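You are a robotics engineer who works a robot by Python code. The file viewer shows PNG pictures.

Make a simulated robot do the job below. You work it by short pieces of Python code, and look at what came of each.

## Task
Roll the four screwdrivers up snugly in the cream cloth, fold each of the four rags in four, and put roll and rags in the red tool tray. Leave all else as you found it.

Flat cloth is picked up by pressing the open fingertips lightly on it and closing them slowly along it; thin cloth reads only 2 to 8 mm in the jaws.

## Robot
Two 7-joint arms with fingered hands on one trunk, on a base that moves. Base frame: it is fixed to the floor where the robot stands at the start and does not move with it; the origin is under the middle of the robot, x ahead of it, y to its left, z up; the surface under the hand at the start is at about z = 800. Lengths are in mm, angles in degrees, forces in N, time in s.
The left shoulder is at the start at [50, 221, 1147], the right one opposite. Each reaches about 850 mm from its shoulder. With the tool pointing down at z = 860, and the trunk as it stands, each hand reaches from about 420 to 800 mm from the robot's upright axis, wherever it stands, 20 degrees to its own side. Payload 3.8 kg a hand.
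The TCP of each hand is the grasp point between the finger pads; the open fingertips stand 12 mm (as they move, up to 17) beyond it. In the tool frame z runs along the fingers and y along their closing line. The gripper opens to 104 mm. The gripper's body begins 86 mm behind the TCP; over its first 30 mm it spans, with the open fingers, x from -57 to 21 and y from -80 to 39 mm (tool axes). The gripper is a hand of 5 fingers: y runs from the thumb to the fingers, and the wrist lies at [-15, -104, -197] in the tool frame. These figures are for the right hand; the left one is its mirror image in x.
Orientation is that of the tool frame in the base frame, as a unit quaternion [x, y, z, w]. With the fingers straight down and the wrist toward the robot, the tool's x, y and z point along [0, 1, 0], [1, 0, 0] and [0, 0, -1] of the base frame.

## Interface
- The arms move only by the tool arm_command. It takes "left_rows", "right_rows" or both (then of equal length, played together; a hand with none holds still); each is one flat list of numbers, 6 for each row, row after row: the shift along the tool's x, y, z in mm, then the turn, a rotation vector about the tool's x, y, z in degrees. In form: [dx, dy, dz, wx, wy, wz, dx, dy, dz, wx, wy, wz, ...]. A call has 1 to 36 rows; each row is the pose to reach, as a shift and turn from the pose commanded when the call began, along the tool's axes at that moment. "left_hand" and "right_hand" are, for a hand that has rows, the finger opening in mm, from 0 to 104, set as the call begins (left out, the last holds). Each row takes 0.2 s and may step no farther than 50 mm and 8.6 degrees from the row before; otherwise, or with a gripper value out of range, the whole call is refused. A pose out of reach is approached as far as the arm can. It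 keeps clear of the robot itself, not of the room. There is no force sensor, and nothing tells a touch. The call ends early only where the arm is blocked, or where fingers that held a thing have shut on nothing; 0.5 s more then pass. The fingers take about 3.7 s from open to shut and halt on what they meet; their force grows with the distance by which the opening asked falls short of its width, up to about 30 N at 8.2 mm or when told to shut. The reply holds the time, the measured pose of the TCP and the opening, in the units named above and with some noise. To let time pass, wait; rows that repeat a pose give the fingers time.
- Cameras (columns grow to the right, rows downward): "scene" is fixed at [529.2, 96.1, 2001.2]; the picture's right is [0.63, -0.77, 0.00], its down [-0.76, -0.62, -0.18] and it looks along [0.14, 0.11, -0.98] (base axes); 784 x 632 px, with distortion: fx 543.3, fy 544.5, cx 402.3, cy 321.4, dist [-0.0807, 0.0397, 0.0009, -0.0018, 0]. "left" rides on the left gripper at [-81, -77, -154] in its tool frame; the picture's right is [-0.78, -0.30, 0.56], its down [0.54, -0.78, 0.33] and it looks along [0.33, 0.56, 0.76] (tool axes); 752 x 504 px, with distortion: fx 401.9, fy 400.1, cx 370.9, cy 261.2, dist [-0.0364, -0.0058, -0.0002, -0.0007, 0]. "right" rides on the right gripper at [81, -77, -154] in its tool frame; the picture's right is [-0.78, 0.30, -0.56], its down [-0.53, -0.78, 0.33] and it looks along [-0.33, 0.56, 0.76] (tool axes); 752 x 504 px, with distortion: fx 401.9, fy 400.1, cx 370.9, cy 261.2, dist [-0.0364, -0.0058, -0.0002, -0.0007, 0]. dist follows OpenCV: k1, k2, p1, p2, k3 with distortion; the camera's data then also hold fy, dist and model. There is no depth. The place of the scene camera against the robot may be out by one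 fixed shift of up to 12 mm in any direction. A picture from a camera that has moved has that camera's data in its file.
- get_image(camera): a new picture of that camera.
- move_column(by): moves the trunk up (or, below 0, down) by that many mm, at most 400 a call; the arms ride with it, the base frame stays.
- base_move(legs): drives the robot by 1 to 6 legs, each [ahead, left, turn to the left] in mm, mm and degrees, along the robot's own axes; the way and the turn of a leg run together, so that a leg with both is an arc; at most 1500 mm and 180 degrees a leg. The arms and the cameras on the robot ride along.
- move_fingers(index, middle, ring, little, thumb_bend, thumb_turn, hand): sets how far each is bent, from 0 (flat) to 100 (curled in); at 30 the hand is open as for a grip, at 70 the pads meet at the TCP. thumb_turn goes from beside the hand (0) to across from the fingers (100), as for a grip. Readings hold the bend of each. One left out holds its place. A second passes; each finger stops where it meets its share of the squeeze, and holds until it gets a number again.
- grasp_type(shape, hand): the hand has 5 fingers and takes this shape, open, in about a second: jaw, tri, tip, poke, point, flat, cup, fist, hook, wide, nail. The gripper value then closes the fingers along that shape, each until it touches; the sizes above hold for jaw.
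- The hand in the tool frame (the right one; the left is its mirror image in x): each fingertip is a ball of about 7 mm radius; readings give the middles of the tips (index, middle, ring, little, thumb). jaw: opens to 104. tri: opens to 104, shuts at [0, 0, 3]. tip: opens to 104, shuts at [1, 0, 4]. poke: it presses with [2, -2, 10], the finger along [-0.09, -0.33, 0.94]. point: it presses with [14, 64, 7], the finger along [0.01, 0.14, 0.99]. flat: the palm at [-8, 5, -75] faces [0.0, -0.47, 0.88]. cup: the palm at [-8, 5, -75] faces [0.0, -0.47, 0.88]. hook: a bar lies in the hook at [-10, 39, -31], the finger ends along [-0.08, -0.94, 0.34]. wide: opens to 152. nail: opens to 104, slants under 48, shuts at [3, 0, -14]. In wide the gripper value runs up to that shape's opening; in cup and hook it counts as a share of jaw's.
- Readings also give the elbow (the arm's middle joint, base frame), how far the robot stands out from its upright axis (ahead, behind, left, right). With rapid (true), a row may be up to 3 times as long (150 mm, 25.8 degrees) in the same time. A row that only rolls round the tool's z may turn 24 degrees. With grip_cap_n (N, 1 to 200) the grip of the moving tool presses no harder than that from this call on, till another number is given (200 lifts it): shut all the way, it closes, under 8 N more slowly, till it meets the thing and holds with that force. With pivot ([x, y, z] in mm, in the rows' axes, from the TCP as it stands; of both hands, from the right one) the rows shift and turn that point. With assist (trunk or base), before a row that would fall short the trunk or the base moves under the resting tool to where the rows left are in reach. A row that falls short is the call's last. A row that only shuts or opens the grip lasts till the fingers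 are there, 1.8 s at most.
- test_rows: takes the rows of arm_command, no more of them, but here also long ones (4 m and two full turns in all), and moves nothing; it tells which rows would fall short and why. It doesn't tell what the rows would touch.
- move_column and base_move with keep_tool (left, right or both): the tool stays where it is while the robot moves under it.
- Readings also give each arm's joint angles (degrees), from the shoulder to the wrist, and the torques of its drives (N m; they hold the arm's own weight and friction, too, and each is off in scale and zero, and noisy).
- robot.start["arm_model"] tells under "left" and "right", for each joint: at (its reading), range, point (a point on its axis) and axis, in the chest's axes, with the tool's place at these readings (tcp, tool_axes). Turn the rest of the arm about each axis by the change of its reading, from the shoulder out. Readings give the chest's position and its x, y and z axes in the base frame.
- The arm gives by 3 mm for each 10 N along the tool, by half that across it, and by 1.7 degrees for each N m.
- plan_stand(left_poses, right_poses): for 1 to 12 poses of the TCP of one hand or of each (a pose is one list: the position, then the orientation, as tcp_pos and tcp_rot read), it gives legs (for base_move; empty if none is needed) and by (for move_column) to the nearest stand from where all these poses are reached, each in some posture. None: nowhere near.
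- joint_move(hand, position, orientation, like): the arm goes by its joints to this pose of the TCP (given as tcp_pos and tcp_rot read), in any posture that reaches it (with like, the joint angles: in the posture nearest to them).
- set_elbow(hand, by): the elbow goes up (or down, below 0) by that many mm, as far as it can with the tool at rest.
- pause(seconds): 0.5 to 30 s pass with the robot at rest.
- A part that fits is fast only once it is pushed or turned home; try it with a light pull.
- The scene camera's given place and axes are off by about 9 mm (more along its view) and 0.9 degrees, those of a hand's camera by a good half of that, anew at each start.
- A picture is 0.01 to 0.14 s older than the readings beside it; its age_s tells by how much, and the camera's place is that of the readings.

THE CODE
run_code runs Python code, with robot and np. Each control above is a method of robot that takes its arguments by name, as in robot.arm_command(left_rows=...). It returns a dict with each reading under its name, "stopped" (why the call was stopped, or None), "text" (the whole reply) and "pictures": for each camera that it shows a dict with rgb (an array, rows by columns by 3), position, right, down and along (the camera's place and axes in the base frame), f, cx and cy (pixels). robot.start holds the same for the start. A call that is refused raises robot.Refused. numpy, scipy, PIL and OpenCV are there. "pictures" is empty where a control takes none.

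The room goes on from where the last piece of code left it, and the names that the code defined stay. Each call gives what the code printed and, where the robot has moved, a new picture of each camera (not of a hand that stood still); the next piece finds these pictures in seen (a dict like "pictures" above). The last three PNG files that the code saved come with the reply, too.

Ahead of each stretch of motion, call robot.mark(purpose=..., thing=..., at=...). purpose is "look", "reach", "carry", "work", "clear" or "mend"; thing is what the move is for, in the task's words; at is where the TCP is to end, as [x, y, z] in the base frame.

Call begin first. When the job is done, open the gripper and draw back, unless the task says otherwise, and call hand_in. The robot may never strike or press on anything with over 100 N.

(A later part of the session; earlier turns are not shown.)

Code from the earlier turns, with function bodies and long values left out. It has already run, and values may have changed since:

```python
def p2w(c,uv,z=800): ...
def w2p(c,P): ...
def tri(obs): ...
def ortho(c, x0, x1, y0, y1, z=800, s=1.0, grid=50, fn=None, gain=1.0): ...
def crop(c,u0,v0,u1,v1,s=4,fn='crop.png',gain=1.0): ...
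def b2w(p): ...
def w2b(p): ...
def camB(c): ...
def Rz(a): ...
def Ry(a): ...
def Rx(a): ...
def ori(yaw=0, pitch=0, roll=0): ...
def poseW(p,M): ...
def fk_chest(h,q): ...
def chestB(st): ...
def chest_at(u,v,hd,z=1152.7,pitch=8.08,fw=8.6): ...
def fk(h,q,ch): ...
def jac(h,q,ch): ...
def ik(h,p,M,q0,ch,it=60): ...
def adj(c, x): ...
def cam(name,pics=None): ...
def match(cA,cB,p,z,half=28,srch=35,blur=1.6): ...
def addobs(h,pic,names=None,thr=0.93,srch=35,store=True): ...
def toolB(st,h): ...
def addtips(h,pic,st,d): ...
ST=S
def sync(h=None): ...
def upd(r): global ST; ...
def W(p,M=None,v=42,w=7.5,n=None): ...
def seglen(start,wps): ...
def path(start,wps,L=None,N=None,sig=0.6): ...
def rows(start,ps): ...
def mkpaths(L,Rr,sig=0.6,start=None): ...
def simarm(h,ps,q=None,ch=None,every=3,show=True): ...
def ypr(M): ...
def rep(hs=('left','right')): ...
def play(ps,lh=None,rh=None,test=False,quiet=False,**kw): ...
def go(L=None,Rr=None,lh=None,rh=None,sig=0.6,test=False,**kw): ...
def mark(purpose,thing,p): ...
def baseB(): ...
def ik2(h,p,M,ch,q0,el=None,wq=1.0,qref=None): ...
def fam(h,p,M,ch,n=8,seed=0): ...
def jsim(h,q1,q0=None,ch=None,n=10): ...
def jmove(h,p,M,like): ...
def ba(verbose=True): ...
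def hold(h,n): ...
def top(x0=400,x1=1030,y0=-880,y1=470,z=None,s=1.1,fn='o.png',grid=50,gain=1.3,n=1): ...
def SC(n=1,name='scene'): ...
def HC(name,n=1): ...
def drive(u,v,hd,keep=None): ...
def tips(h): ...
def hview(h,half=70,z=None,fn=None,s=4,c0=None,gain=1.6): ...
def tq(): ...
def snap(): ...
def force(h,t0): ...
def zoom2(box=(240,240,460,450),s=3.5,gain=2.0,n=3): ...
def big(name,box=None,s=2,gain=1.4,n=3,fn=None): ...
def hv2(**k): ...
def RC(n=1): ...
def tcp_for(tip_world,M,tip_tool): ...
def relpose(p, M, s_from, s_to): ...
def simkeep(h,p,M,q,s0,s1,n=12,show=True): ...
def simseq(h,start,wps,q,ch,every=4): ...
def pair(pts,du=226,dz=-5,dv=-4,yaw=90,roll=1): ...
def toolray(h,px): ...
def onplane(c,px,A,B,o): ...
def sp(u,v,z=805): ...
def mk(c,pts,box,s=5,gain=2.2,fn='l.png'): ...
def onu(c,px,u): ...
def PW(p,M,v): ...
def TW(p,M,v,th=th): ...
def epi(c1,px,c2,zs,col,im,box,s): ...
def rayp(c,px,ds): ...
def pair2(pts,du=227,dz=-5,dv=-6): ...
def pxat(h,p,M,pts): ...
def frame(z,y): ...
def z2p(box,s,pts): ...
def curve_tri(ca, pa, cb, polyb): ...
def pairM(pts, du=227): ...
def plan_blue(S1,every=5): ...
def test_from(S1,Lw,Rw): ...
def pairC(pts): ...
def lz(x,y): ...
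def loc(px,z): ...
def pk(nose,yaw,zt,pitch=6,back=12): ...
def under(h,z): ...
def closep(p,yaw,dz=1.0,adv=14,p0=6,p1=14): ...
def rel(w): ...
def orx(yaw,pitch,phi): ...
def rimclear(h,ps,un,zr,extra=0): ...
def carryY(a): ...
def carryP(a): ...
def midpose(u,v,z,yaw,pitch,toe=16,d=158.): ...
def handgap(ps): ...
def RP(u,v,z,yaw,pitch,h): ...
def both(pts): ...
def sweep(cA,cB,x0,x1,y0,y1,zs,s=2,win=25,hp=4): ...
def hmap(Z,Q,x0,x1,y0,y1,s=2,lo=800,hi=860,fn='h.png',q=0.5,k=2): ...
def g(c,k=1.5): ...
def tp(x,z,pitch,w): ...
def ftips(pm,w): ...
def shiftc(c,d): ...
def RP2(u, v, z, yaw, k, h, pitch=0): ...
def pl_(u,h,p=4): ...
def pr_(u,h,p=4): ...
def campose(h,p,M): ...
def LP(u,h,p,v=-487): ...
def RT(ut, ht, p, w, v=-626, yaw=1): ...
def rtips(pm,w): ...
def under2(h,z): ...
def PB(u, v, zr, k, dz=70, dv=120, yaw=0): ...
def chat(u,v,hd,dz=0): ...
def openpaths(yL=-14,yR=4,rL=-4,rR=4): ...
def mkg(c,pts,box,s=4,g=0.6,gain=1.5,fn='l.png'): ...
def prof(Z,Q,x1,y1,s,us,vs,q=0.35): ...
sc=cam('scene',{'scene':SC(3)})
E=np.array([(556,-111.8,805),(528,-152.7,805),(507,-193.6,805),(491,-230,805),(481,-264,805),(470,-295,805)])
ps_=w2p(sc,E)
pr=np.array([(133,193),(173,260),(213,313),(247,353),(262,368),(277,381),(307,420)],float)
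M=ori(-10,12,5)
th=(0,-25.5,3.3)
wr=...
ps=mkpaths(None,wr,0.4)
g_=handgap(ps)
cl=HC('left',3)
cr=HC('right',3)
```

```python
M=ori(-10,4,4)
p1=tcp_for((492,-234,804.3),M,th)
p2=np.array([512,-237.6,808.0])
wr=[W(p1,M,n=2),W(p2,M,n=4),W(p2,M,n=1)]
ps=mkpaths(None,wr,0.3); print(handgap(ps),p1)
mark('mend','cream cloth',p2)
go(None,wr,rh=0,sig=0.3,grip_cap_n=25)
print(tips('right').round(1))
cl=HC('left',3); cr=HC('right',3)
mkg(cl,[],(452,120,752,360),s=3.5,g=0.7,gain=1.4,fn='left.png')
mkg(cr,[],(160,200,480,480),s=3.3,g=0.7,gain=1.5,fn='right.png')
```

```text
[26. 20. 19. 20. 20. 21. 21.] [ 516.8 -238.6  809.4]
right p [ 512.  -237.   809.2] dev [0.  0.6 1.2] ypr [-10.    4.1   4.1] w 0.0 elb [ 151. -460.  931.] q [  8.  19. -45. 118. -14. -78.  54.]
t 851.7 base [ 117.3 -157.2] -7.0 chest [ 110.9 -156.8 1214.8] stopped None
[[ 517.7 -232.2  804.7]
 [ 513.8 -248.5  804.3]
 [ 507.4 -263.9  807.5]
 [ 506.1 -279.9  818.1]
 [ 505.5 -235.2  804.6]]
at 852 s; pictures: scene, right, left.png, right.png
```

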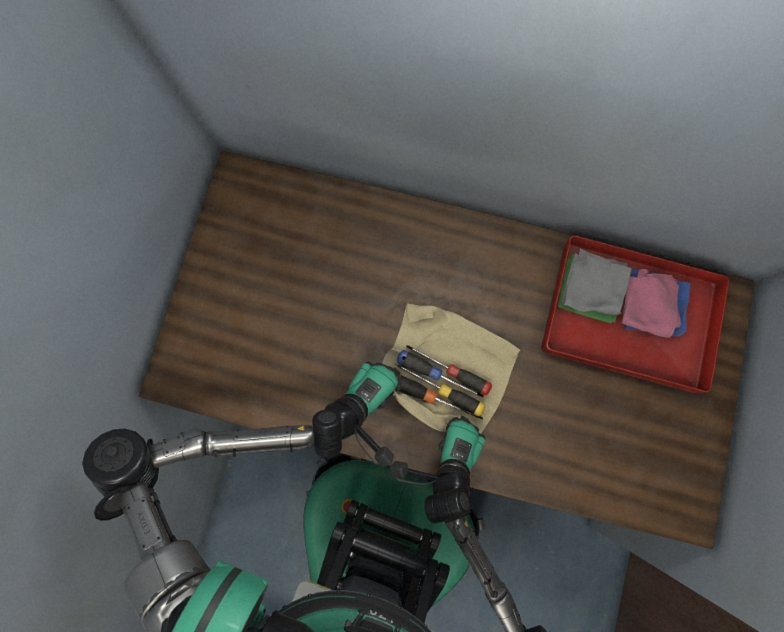

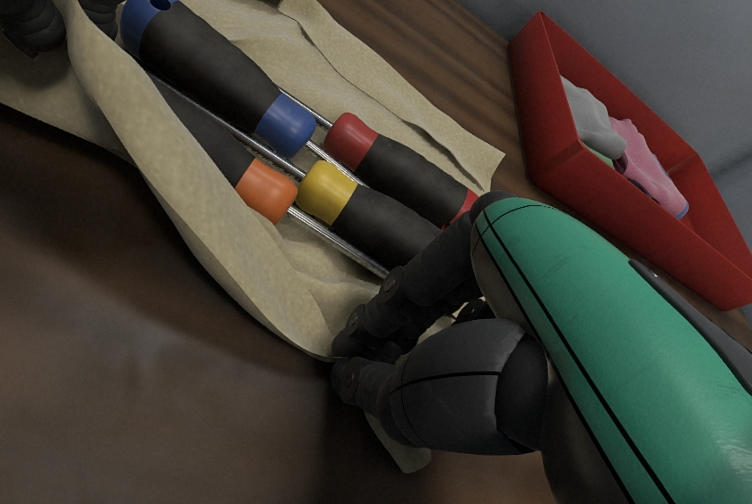

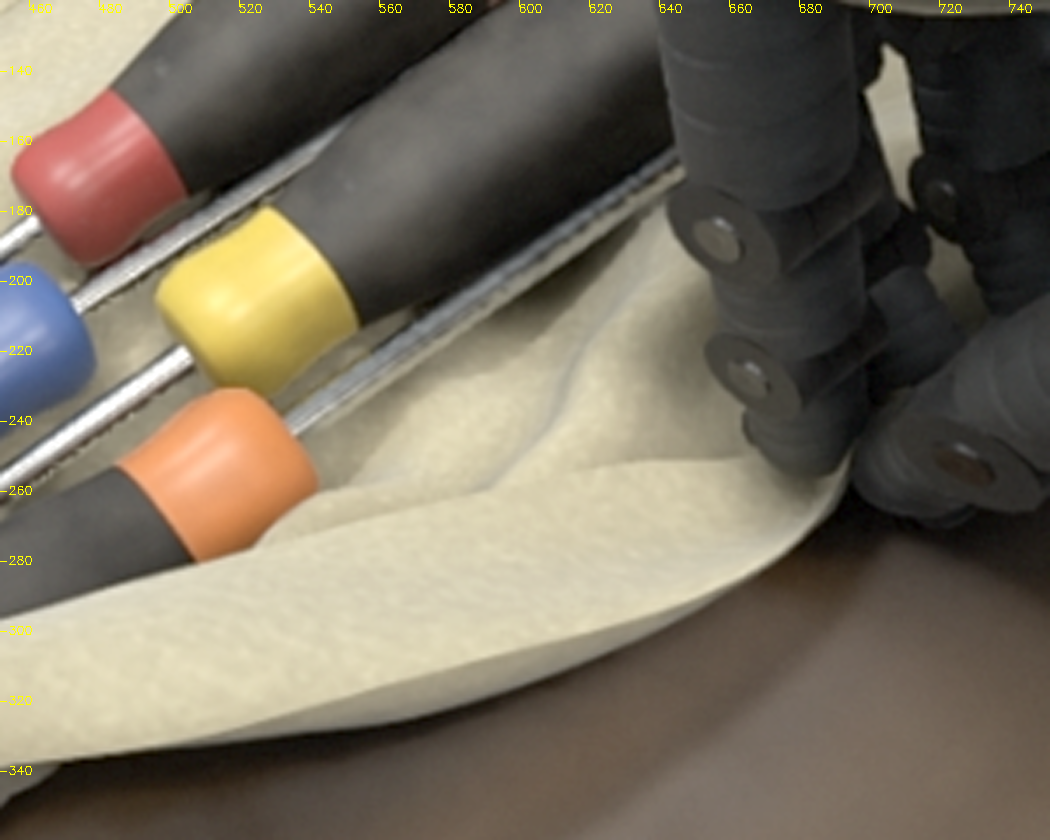

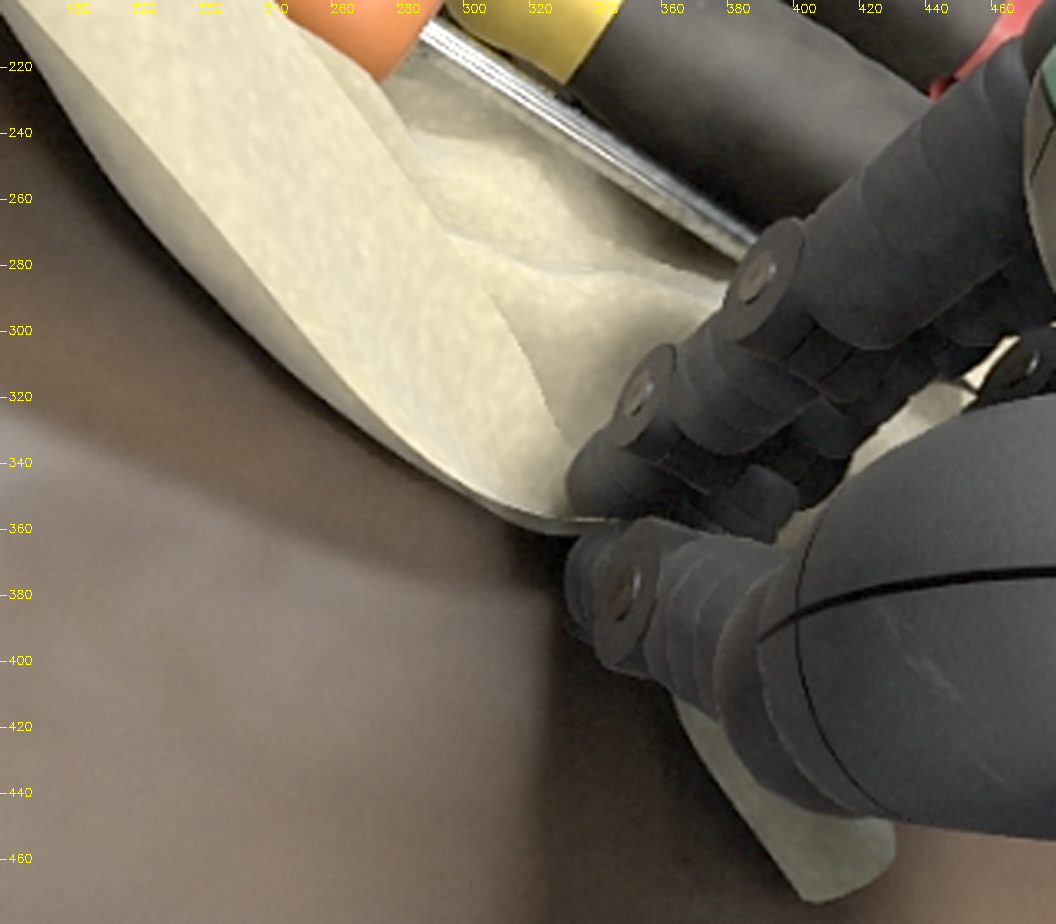

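```python
wr=[W((518,-239,828),ori(-7,5,6),v=10),W((540,-246,855),ori(-2,7,8),v=16)]
ps=mkpaths(None,wr); g_=handgap(ps); print(g_)
assert g_.min()>8
mark('work','cream cloth',wr[-1]['p'])
go(None,wr)
cl=HC('left',3); cr=HC('right',3)
mkg(cl,[],(0,0,752,504),s=1.5,g=0.8,gain=1.3,fn='left.png')
mkg(cr,[],(0,0,752,504),s=1.5,g=0.8,gain=1.3,fn='right.png')
top(420,860,-460,20,z=805,s=2.2,fn='o.png',n=3)
```

```text
[19. 16. 15. 16. 20. 23.]
right p [ 539.6 -245.1  855.4] dev [-0.4  0.9  0.4] ypr [-1.9  7.1  8.1] w 0.0 elb [ 167. -485.  941.] q [ 12.  23. -39. 122.  -1. -74.  45.]
t 853.4 base [ 117.3 -157.3] -7.0 chest [ 111.1 -156.8 1214.9] stopped None
at 853 s; pictures: scene, right, left.png, right.png, o.png
```

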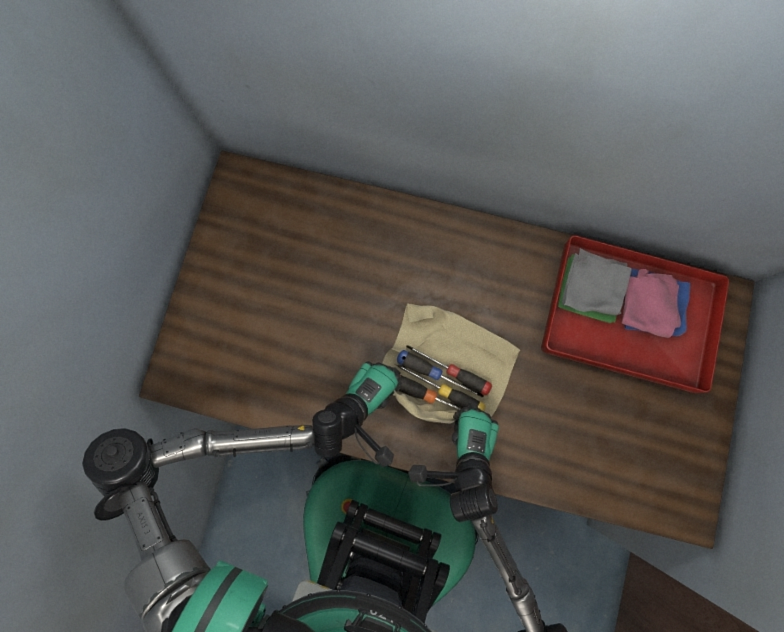

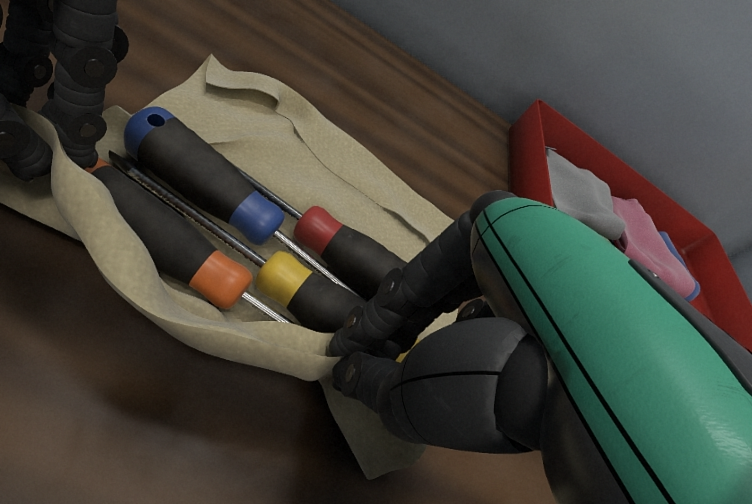

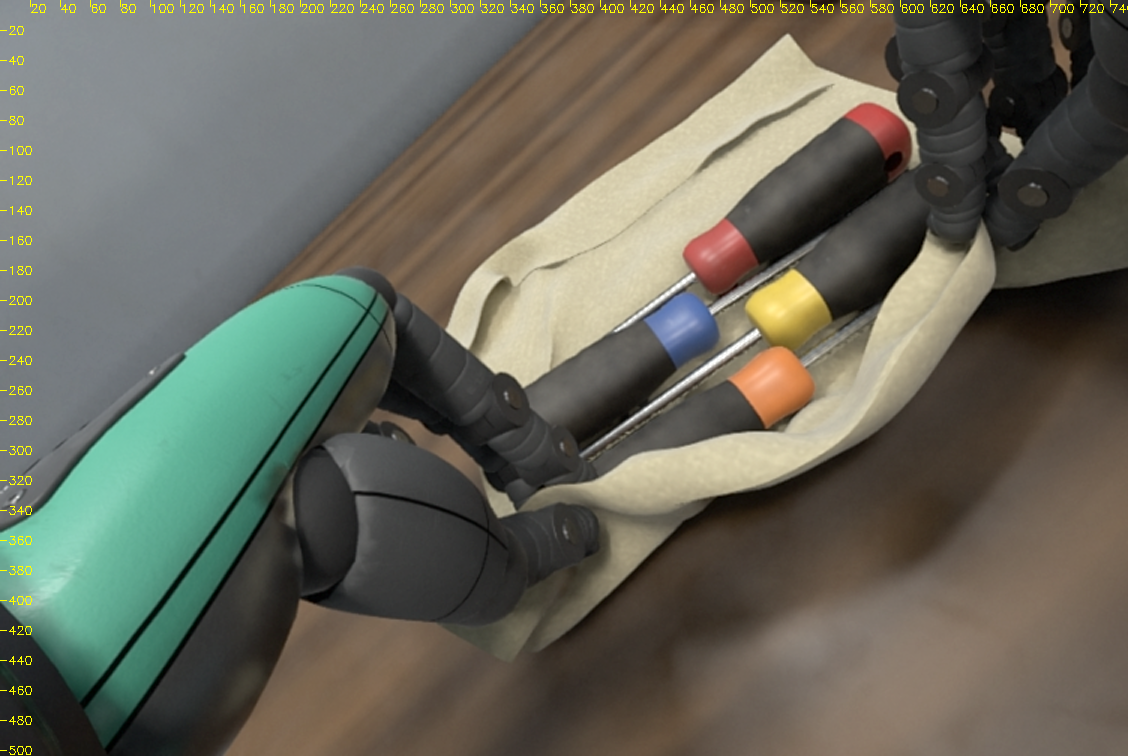

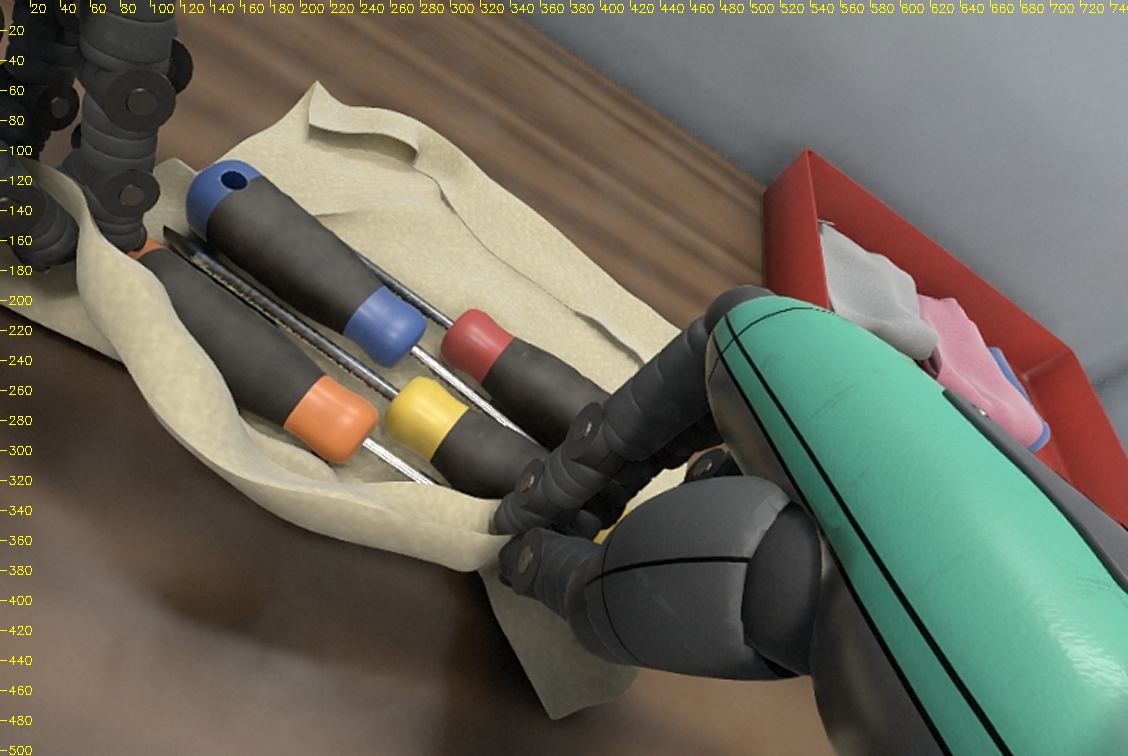

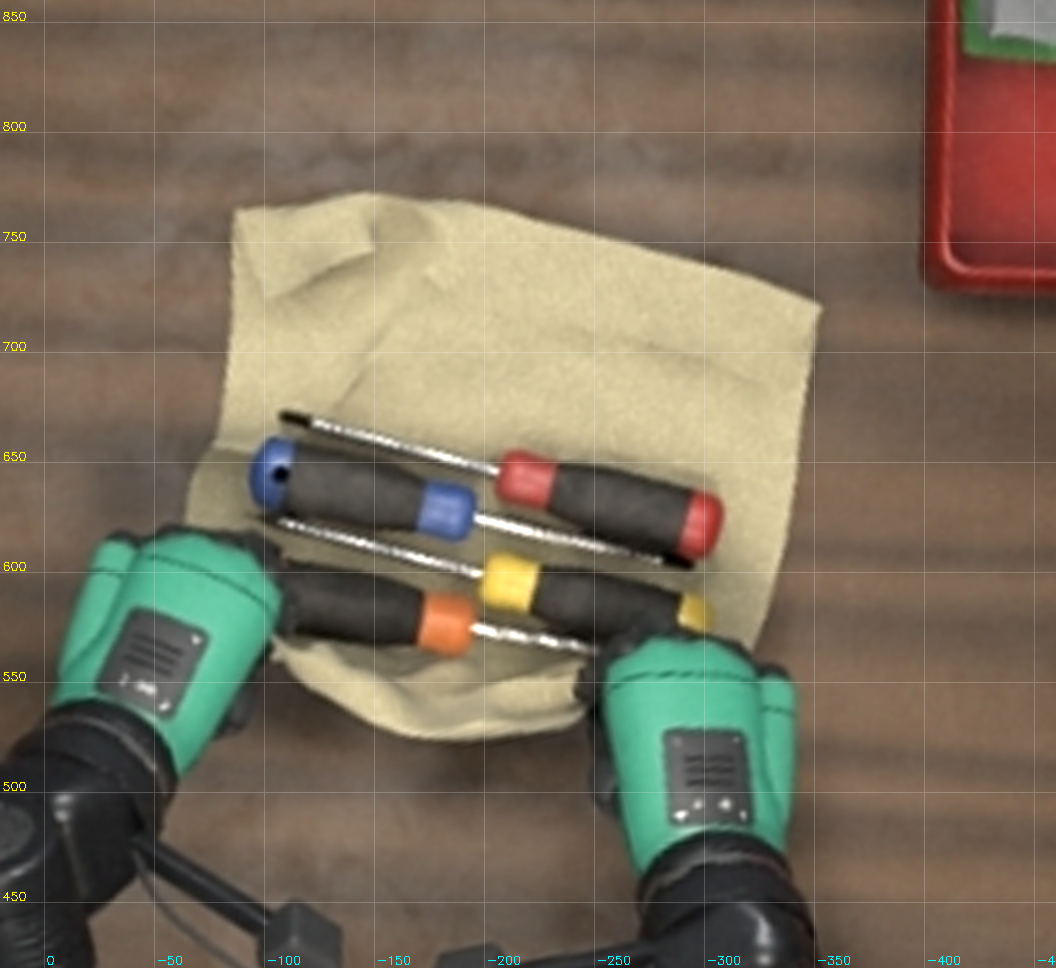

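```python
wl=[W((595,-101,864),ori(-20,5,-8),v=14),W((632,-107,858),ori(-20,2,-8),v=14)]
wr=[W((566,-257,860),ori(-3,5,8),v=14),W((602,-266,854),ori(-4,2,8),v=14)]
ps=mkpaths(wl,wr); g_=handgap(ps); print(g_)
assert g_.min()>8
go(wl,wr,test=True)
mark('work','cream cloth',wl[-1]['p'])
go(wl,wr)
cl=HC('left',3); cr=HC('right',3)
mkg(cl,[],(0,0,752,504),s=1.5,g=0.8,gain=1.3,fn='left.png')
mkg(cr,[],(0,0,752,504),s=1.5,g=0.8,gain=1.3,fn='right.png')
top(420,860,-460,20,z=815,s=2.2,fn='o.png',n=3)
```

```text
[24. 27. 28. 28. 28. 27.]
left 0 [ 576.6 -100.3  863.3] q [ 58.  60. -82. 123.  25. -51.  70.] err 0.0 0.0 elb [ 345.  278. 1113.] wr [ 473.  -18. 1044.]
left 3 [ 612.5 -103.8  861.2] q [ 62.  55. -82. 114.  34. -50.  63.] err 0.0 0.0 elb [ 365.  260. 1113.] wr [ 518.  -24. 1048.]
left 5 [ 632. -107.  858.] q [ 64.  52. -82. 109.  39. -50.  59.] err 0.2 0.0 elb [ 377.  248. 1112.] wr [ 542.  -29. 1048.]
right 0 [ 546.9 -248.9  856.3] q [ 13.  23. -39. 121.   1. -74.  44.] err 0.0 0.0 elb [ 174. -484.  942.] wr [ 420. -286. 1037.]
right 3 [ 583.  -261.3  857.2] q [ 19.  20. -36. 114.   6. -76.  42.] err 0.0 0.0 elb [ 206. -476.  947.] wr [ 464. -296. 1044.]
right 5 [ 602. -266.  854.] q [ 22.  19. -36. 109.   8. -76.  41.] err 0.1 0.0 elb [ 222. -471.  951.] wr [ 488. -300. 1044.]
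6 rows: every row is in reach
left fingertips at the last pose, as now bent (base frame): [[622.0, 164.0, 854.0], [619.0, 180.0, 853.0], [615.0, 200.0, 854.0], [615.0, 217.0, 864.0], [609.0, 170.0, 855.0]]
right fingertips at the last pose, as now bent (base frame): [[659.0, 24.0, 850.0], [664.0, 8.0, 849.0], [667.0, -9.0, 850.0], [675.0, -25.0, 860.0], [652.0, 14.0, 850.0]]
left p [ 632.4 -106.8  857.4] dev [ 0.4  0.2 -0.6] ypr [-20.1   2.1  -8.3] w 0.0 elb [ 376.  249. 1110.] q [ 63.  52. -81. 109.  39. -49.  59.]
right p [ 602.  -265.3  854.1] dev [0.  0.7 0.1] ypr [-3.8  2.2  7.9] w 0.0 elb [ 223. -473.  952.] q [ 22.  19. -36. 109.   9. -76.  41.]
t 855.0 base [ 117.3 -157.3] -7.0 chest [ 111.1 -156.7 1215.2] stopped None
at 855 s; pictures: scene, right, left, left.png, right.png, o.png
```

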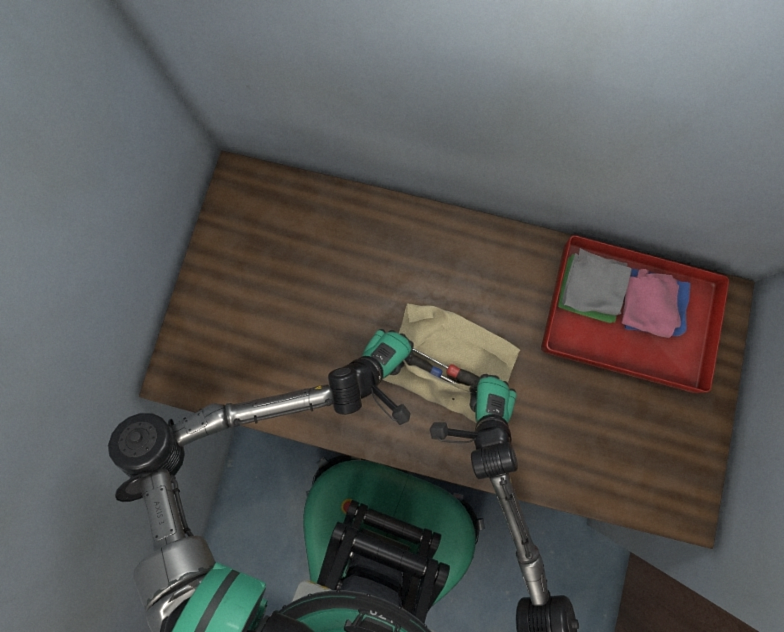

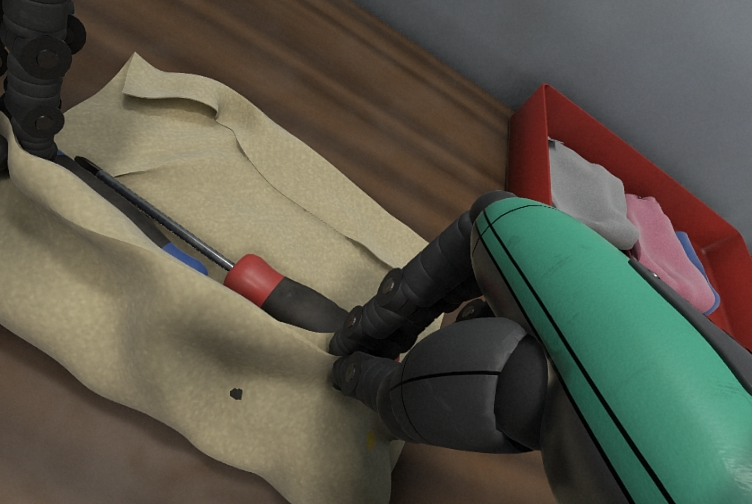

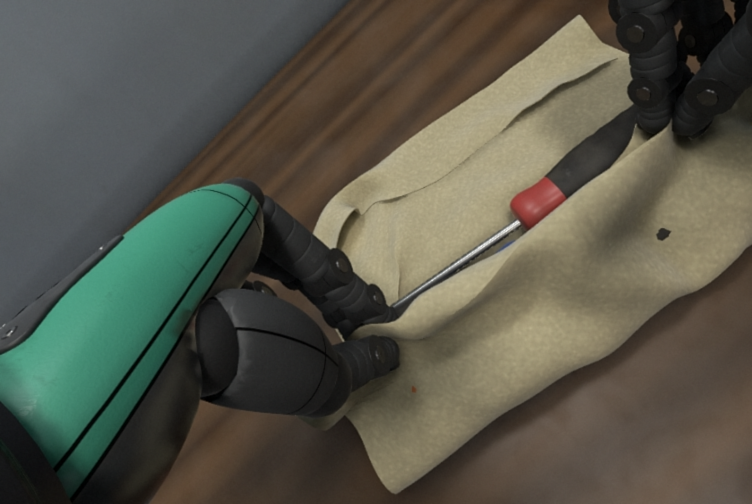

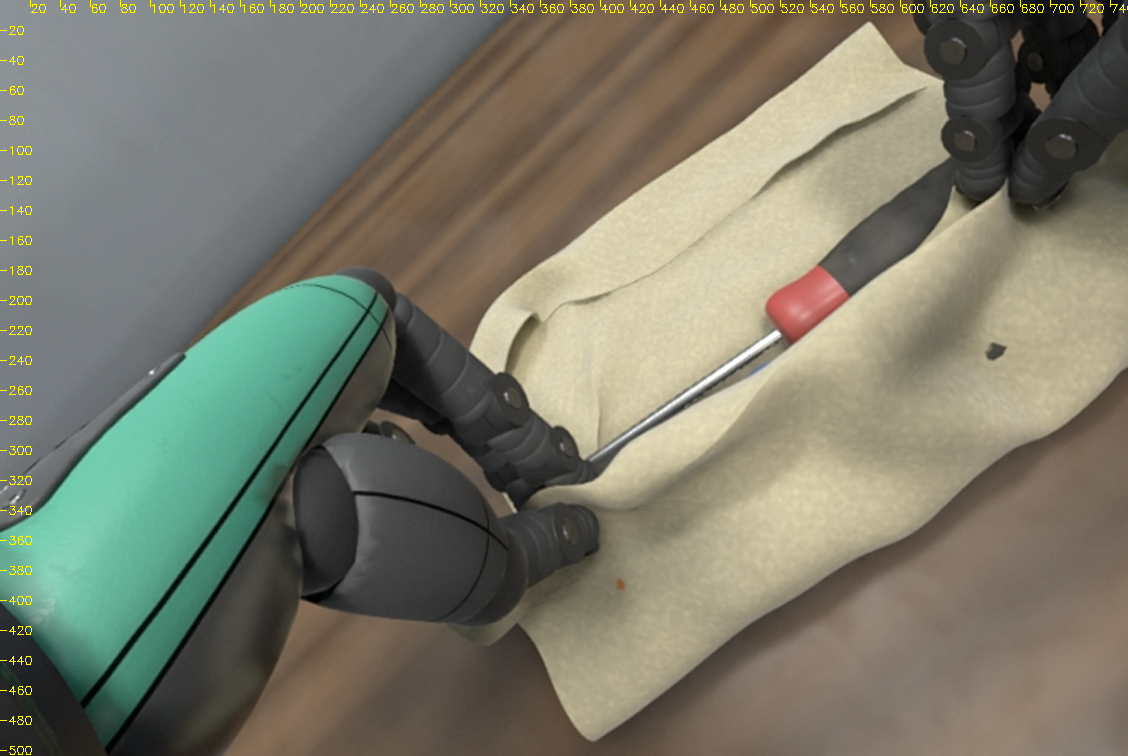

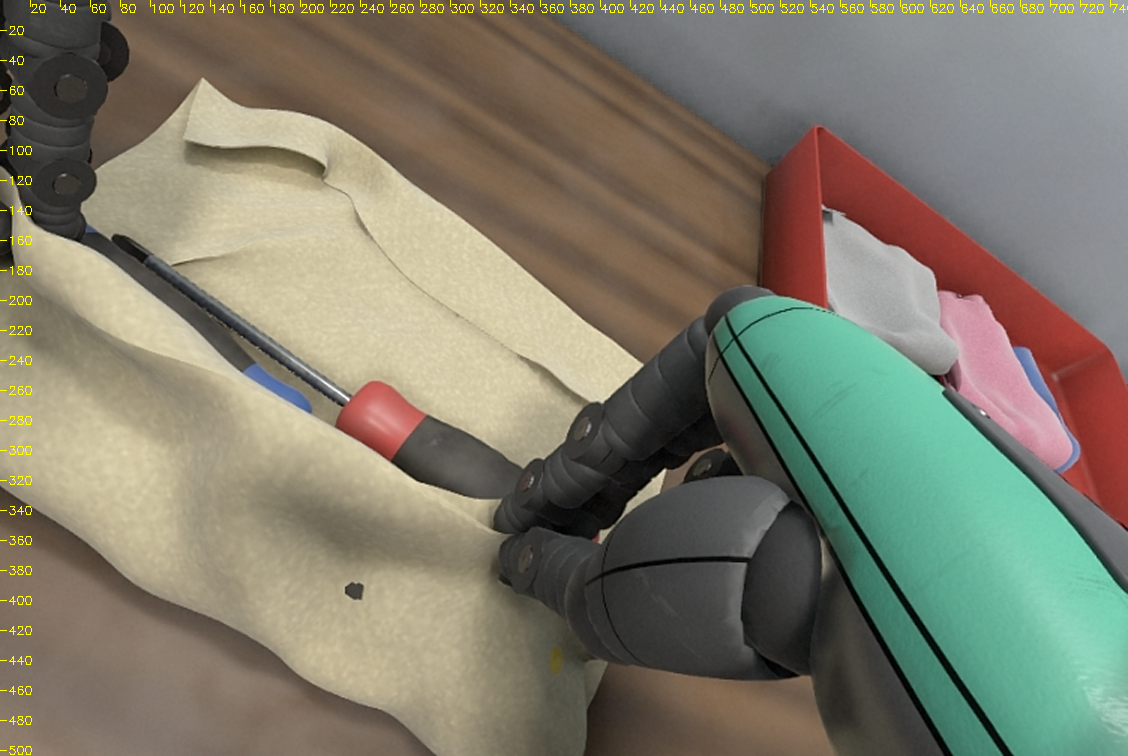

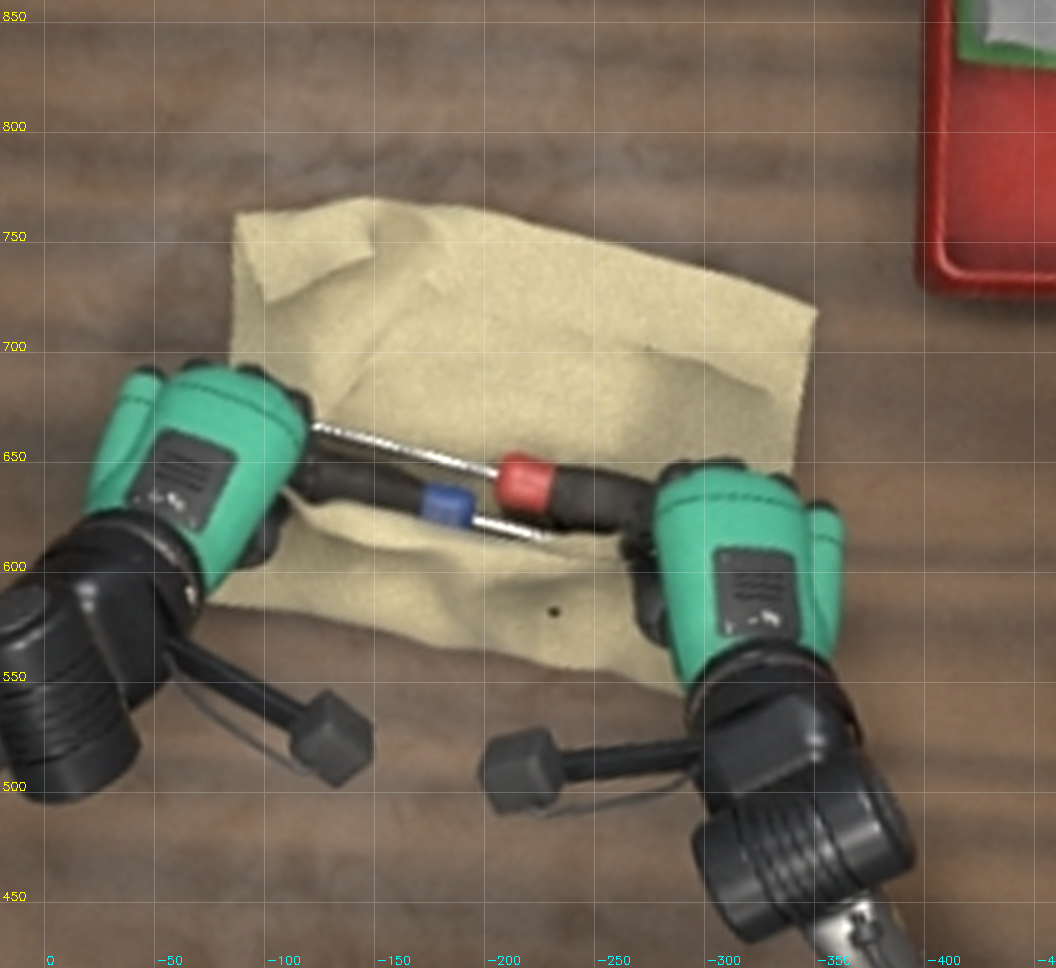

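```python
wl=[W((682,-116,852),ori(-20,0,-8),v=9)]
wr=[W((654,-276,847),ori(-4,0,8),v=9)]
ps=mkpaths(wl,wr); g_=handgap(ps); print(g_)
assert g_.min()>8
mark('work','cream cloth',wl[-1]['p'])
t0=snap()
go(wl,wr)
cl=HC('left',3); cr=HC('right',3)
mkg(cl,[],(0,0,752,504),s=1.5,g=0.8,gain=1.3,fn='left.png')
mkg(cr,[],(0,0,752,504),s=1.5,g=0.8,gain=1.3,fn='right.png')
top(420,860,-460,20,z=815,s=2.2,fn='o.png',n=3)
```

```text
[27. 27. 27. 27. 27. 26. 26.]
left p [ 682.  -116.3  851.4] dev [-0.  -0.3 -0.6] ypr [-20.1   0.3  -8.3] w 0.0 elb [ 400.  216. 1106.] q [ 66.  45. -80.  95.  47. -48.  50.]
right p [ 654.  -275.6  847.4] dev [0.  0.4 0.4] ypr [-3.8  0.2  7.8] w 0.0 elb [ 261. -459.  966.] q [ 30.  15. -35.  95.  13. -73.  36.]
t 856.9 base [ 117.2 -157.3] -7.0 chest [ 110.8 -156.8 1215.2] stopped None
at 857 s; pictures: scene, right, left, left.png, right.png, o.png
```

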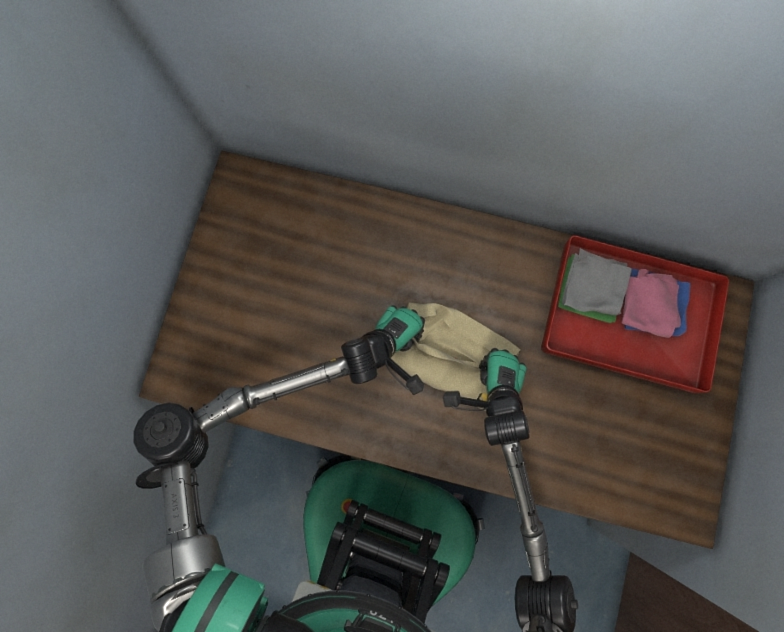

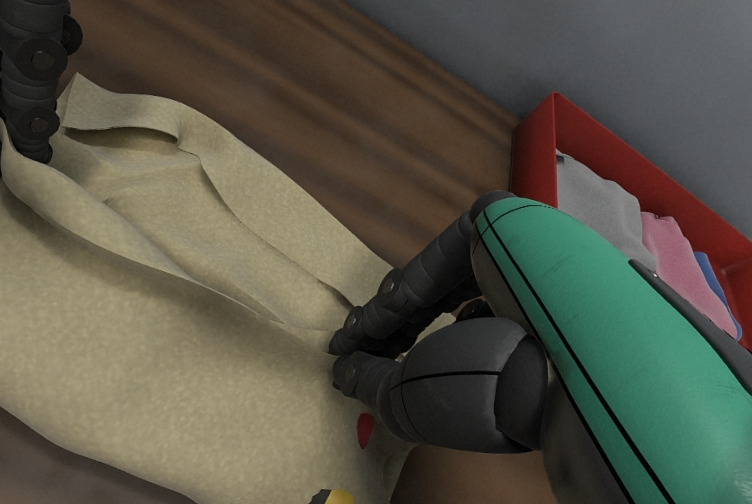

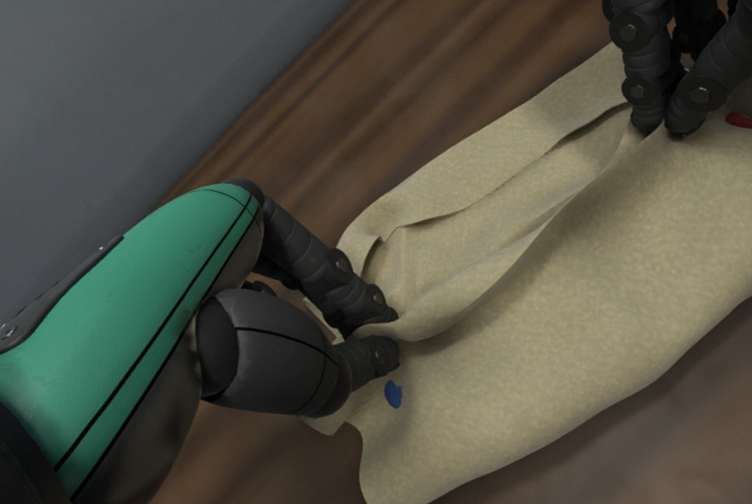

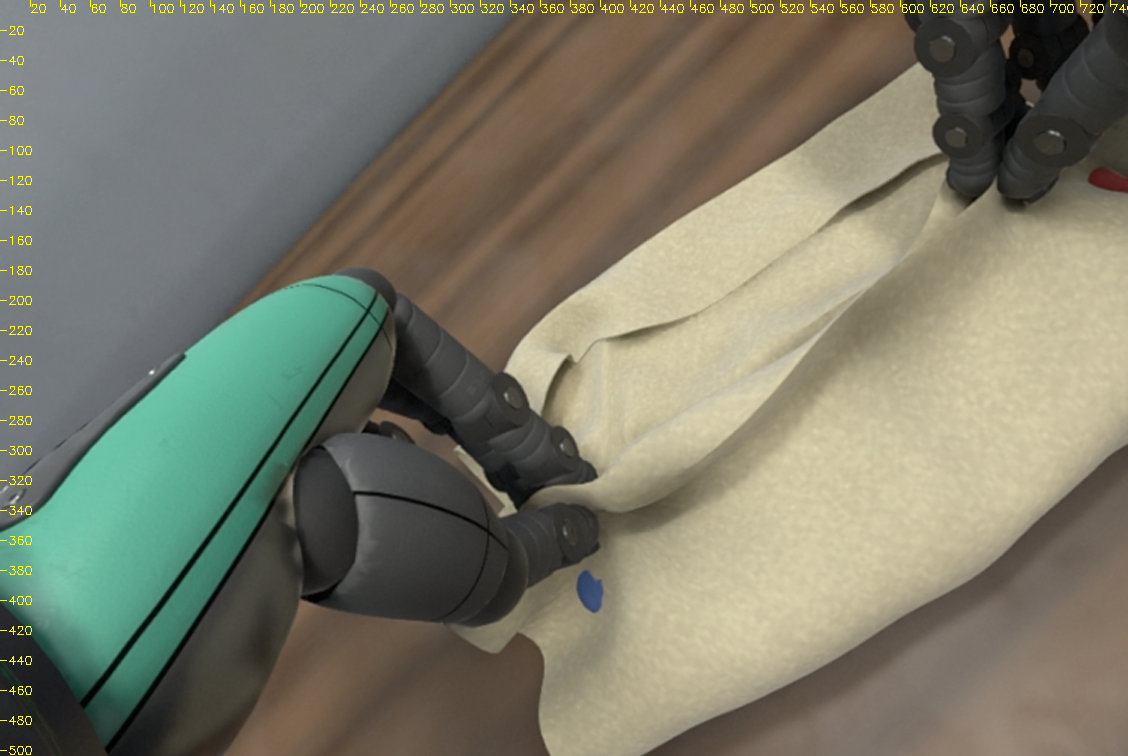

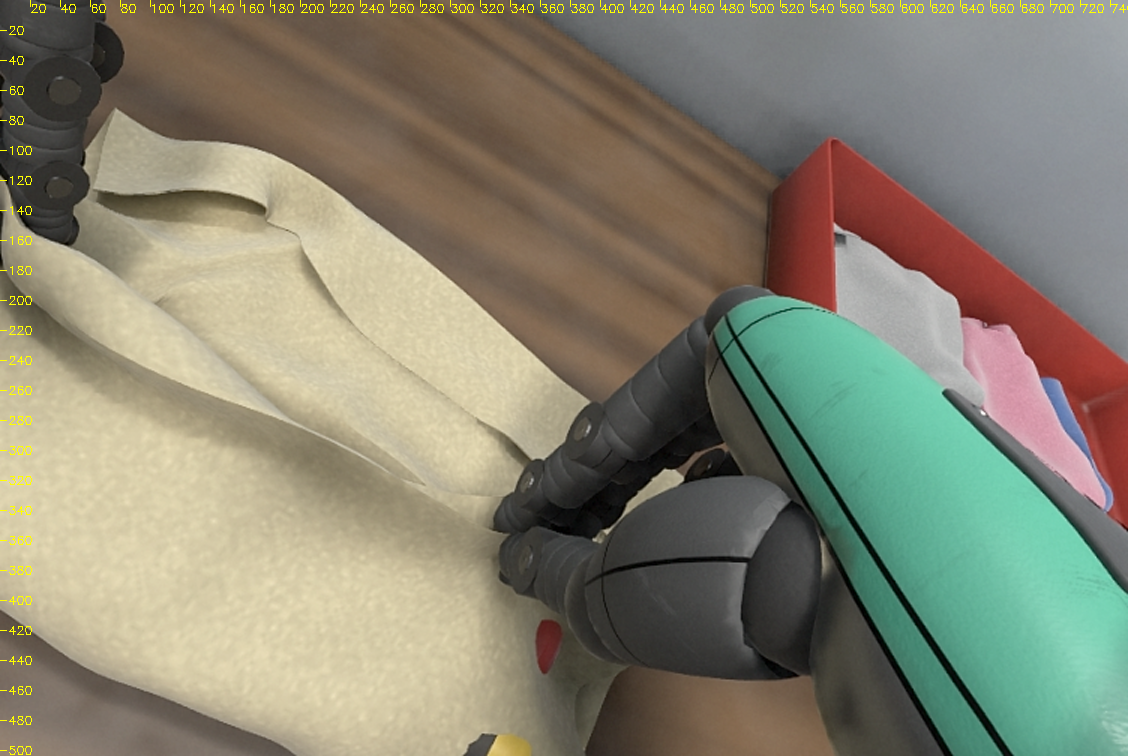

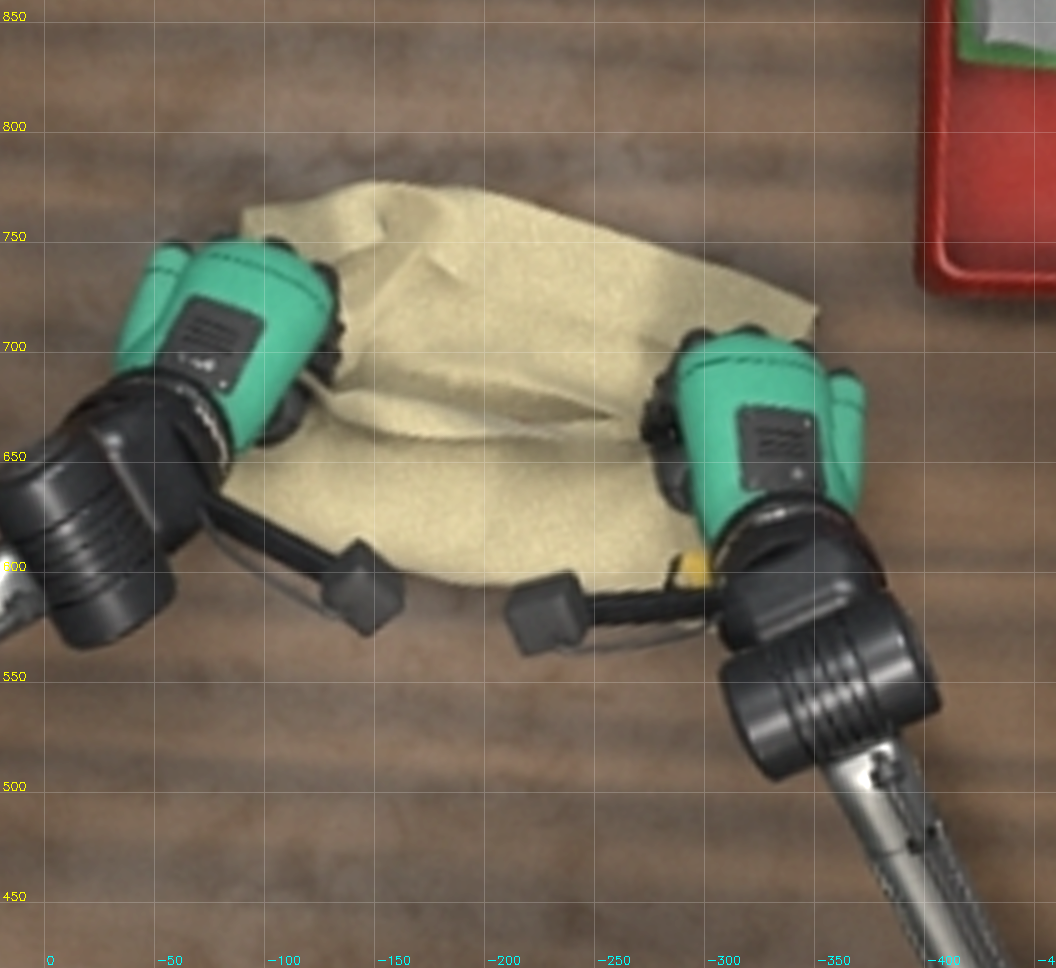

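```python
print('blue',p2w(cl,(393,393),835).round(), 'red',p2w(cr,(365,430),830).round(),tri([(cl,(740,120)),(crs:=shiftc(cr,(2,-2,5)),(365,430))]),'yellow',p2w(cr,(335,497),828).round())
sc=cam('scene',{'scene':SC(4)})
mkg(sc,[],(380,290,540,420),s=7,g=0.9,gain=1.3,fn='o.png')
mkg(cr,[],(240,340,480,504),s=4.5,g=0.7,gain=1.6,fn='right.png')
mkg(cl,[],(260,280,500,504),s=4,g=0.7,gain=1.4,fn='left.png')
```

```text
blue [ 662. -104.  835.] red [ 629. -294.  830.] (array([ 632.6, -297.2,  833.3]), [array([2.8, 1.3]), array([ 0.7, -2.7])]) yellow [ 600. -289.  828.]
at 857 s; pictures: o.png, right.png, left.png
```

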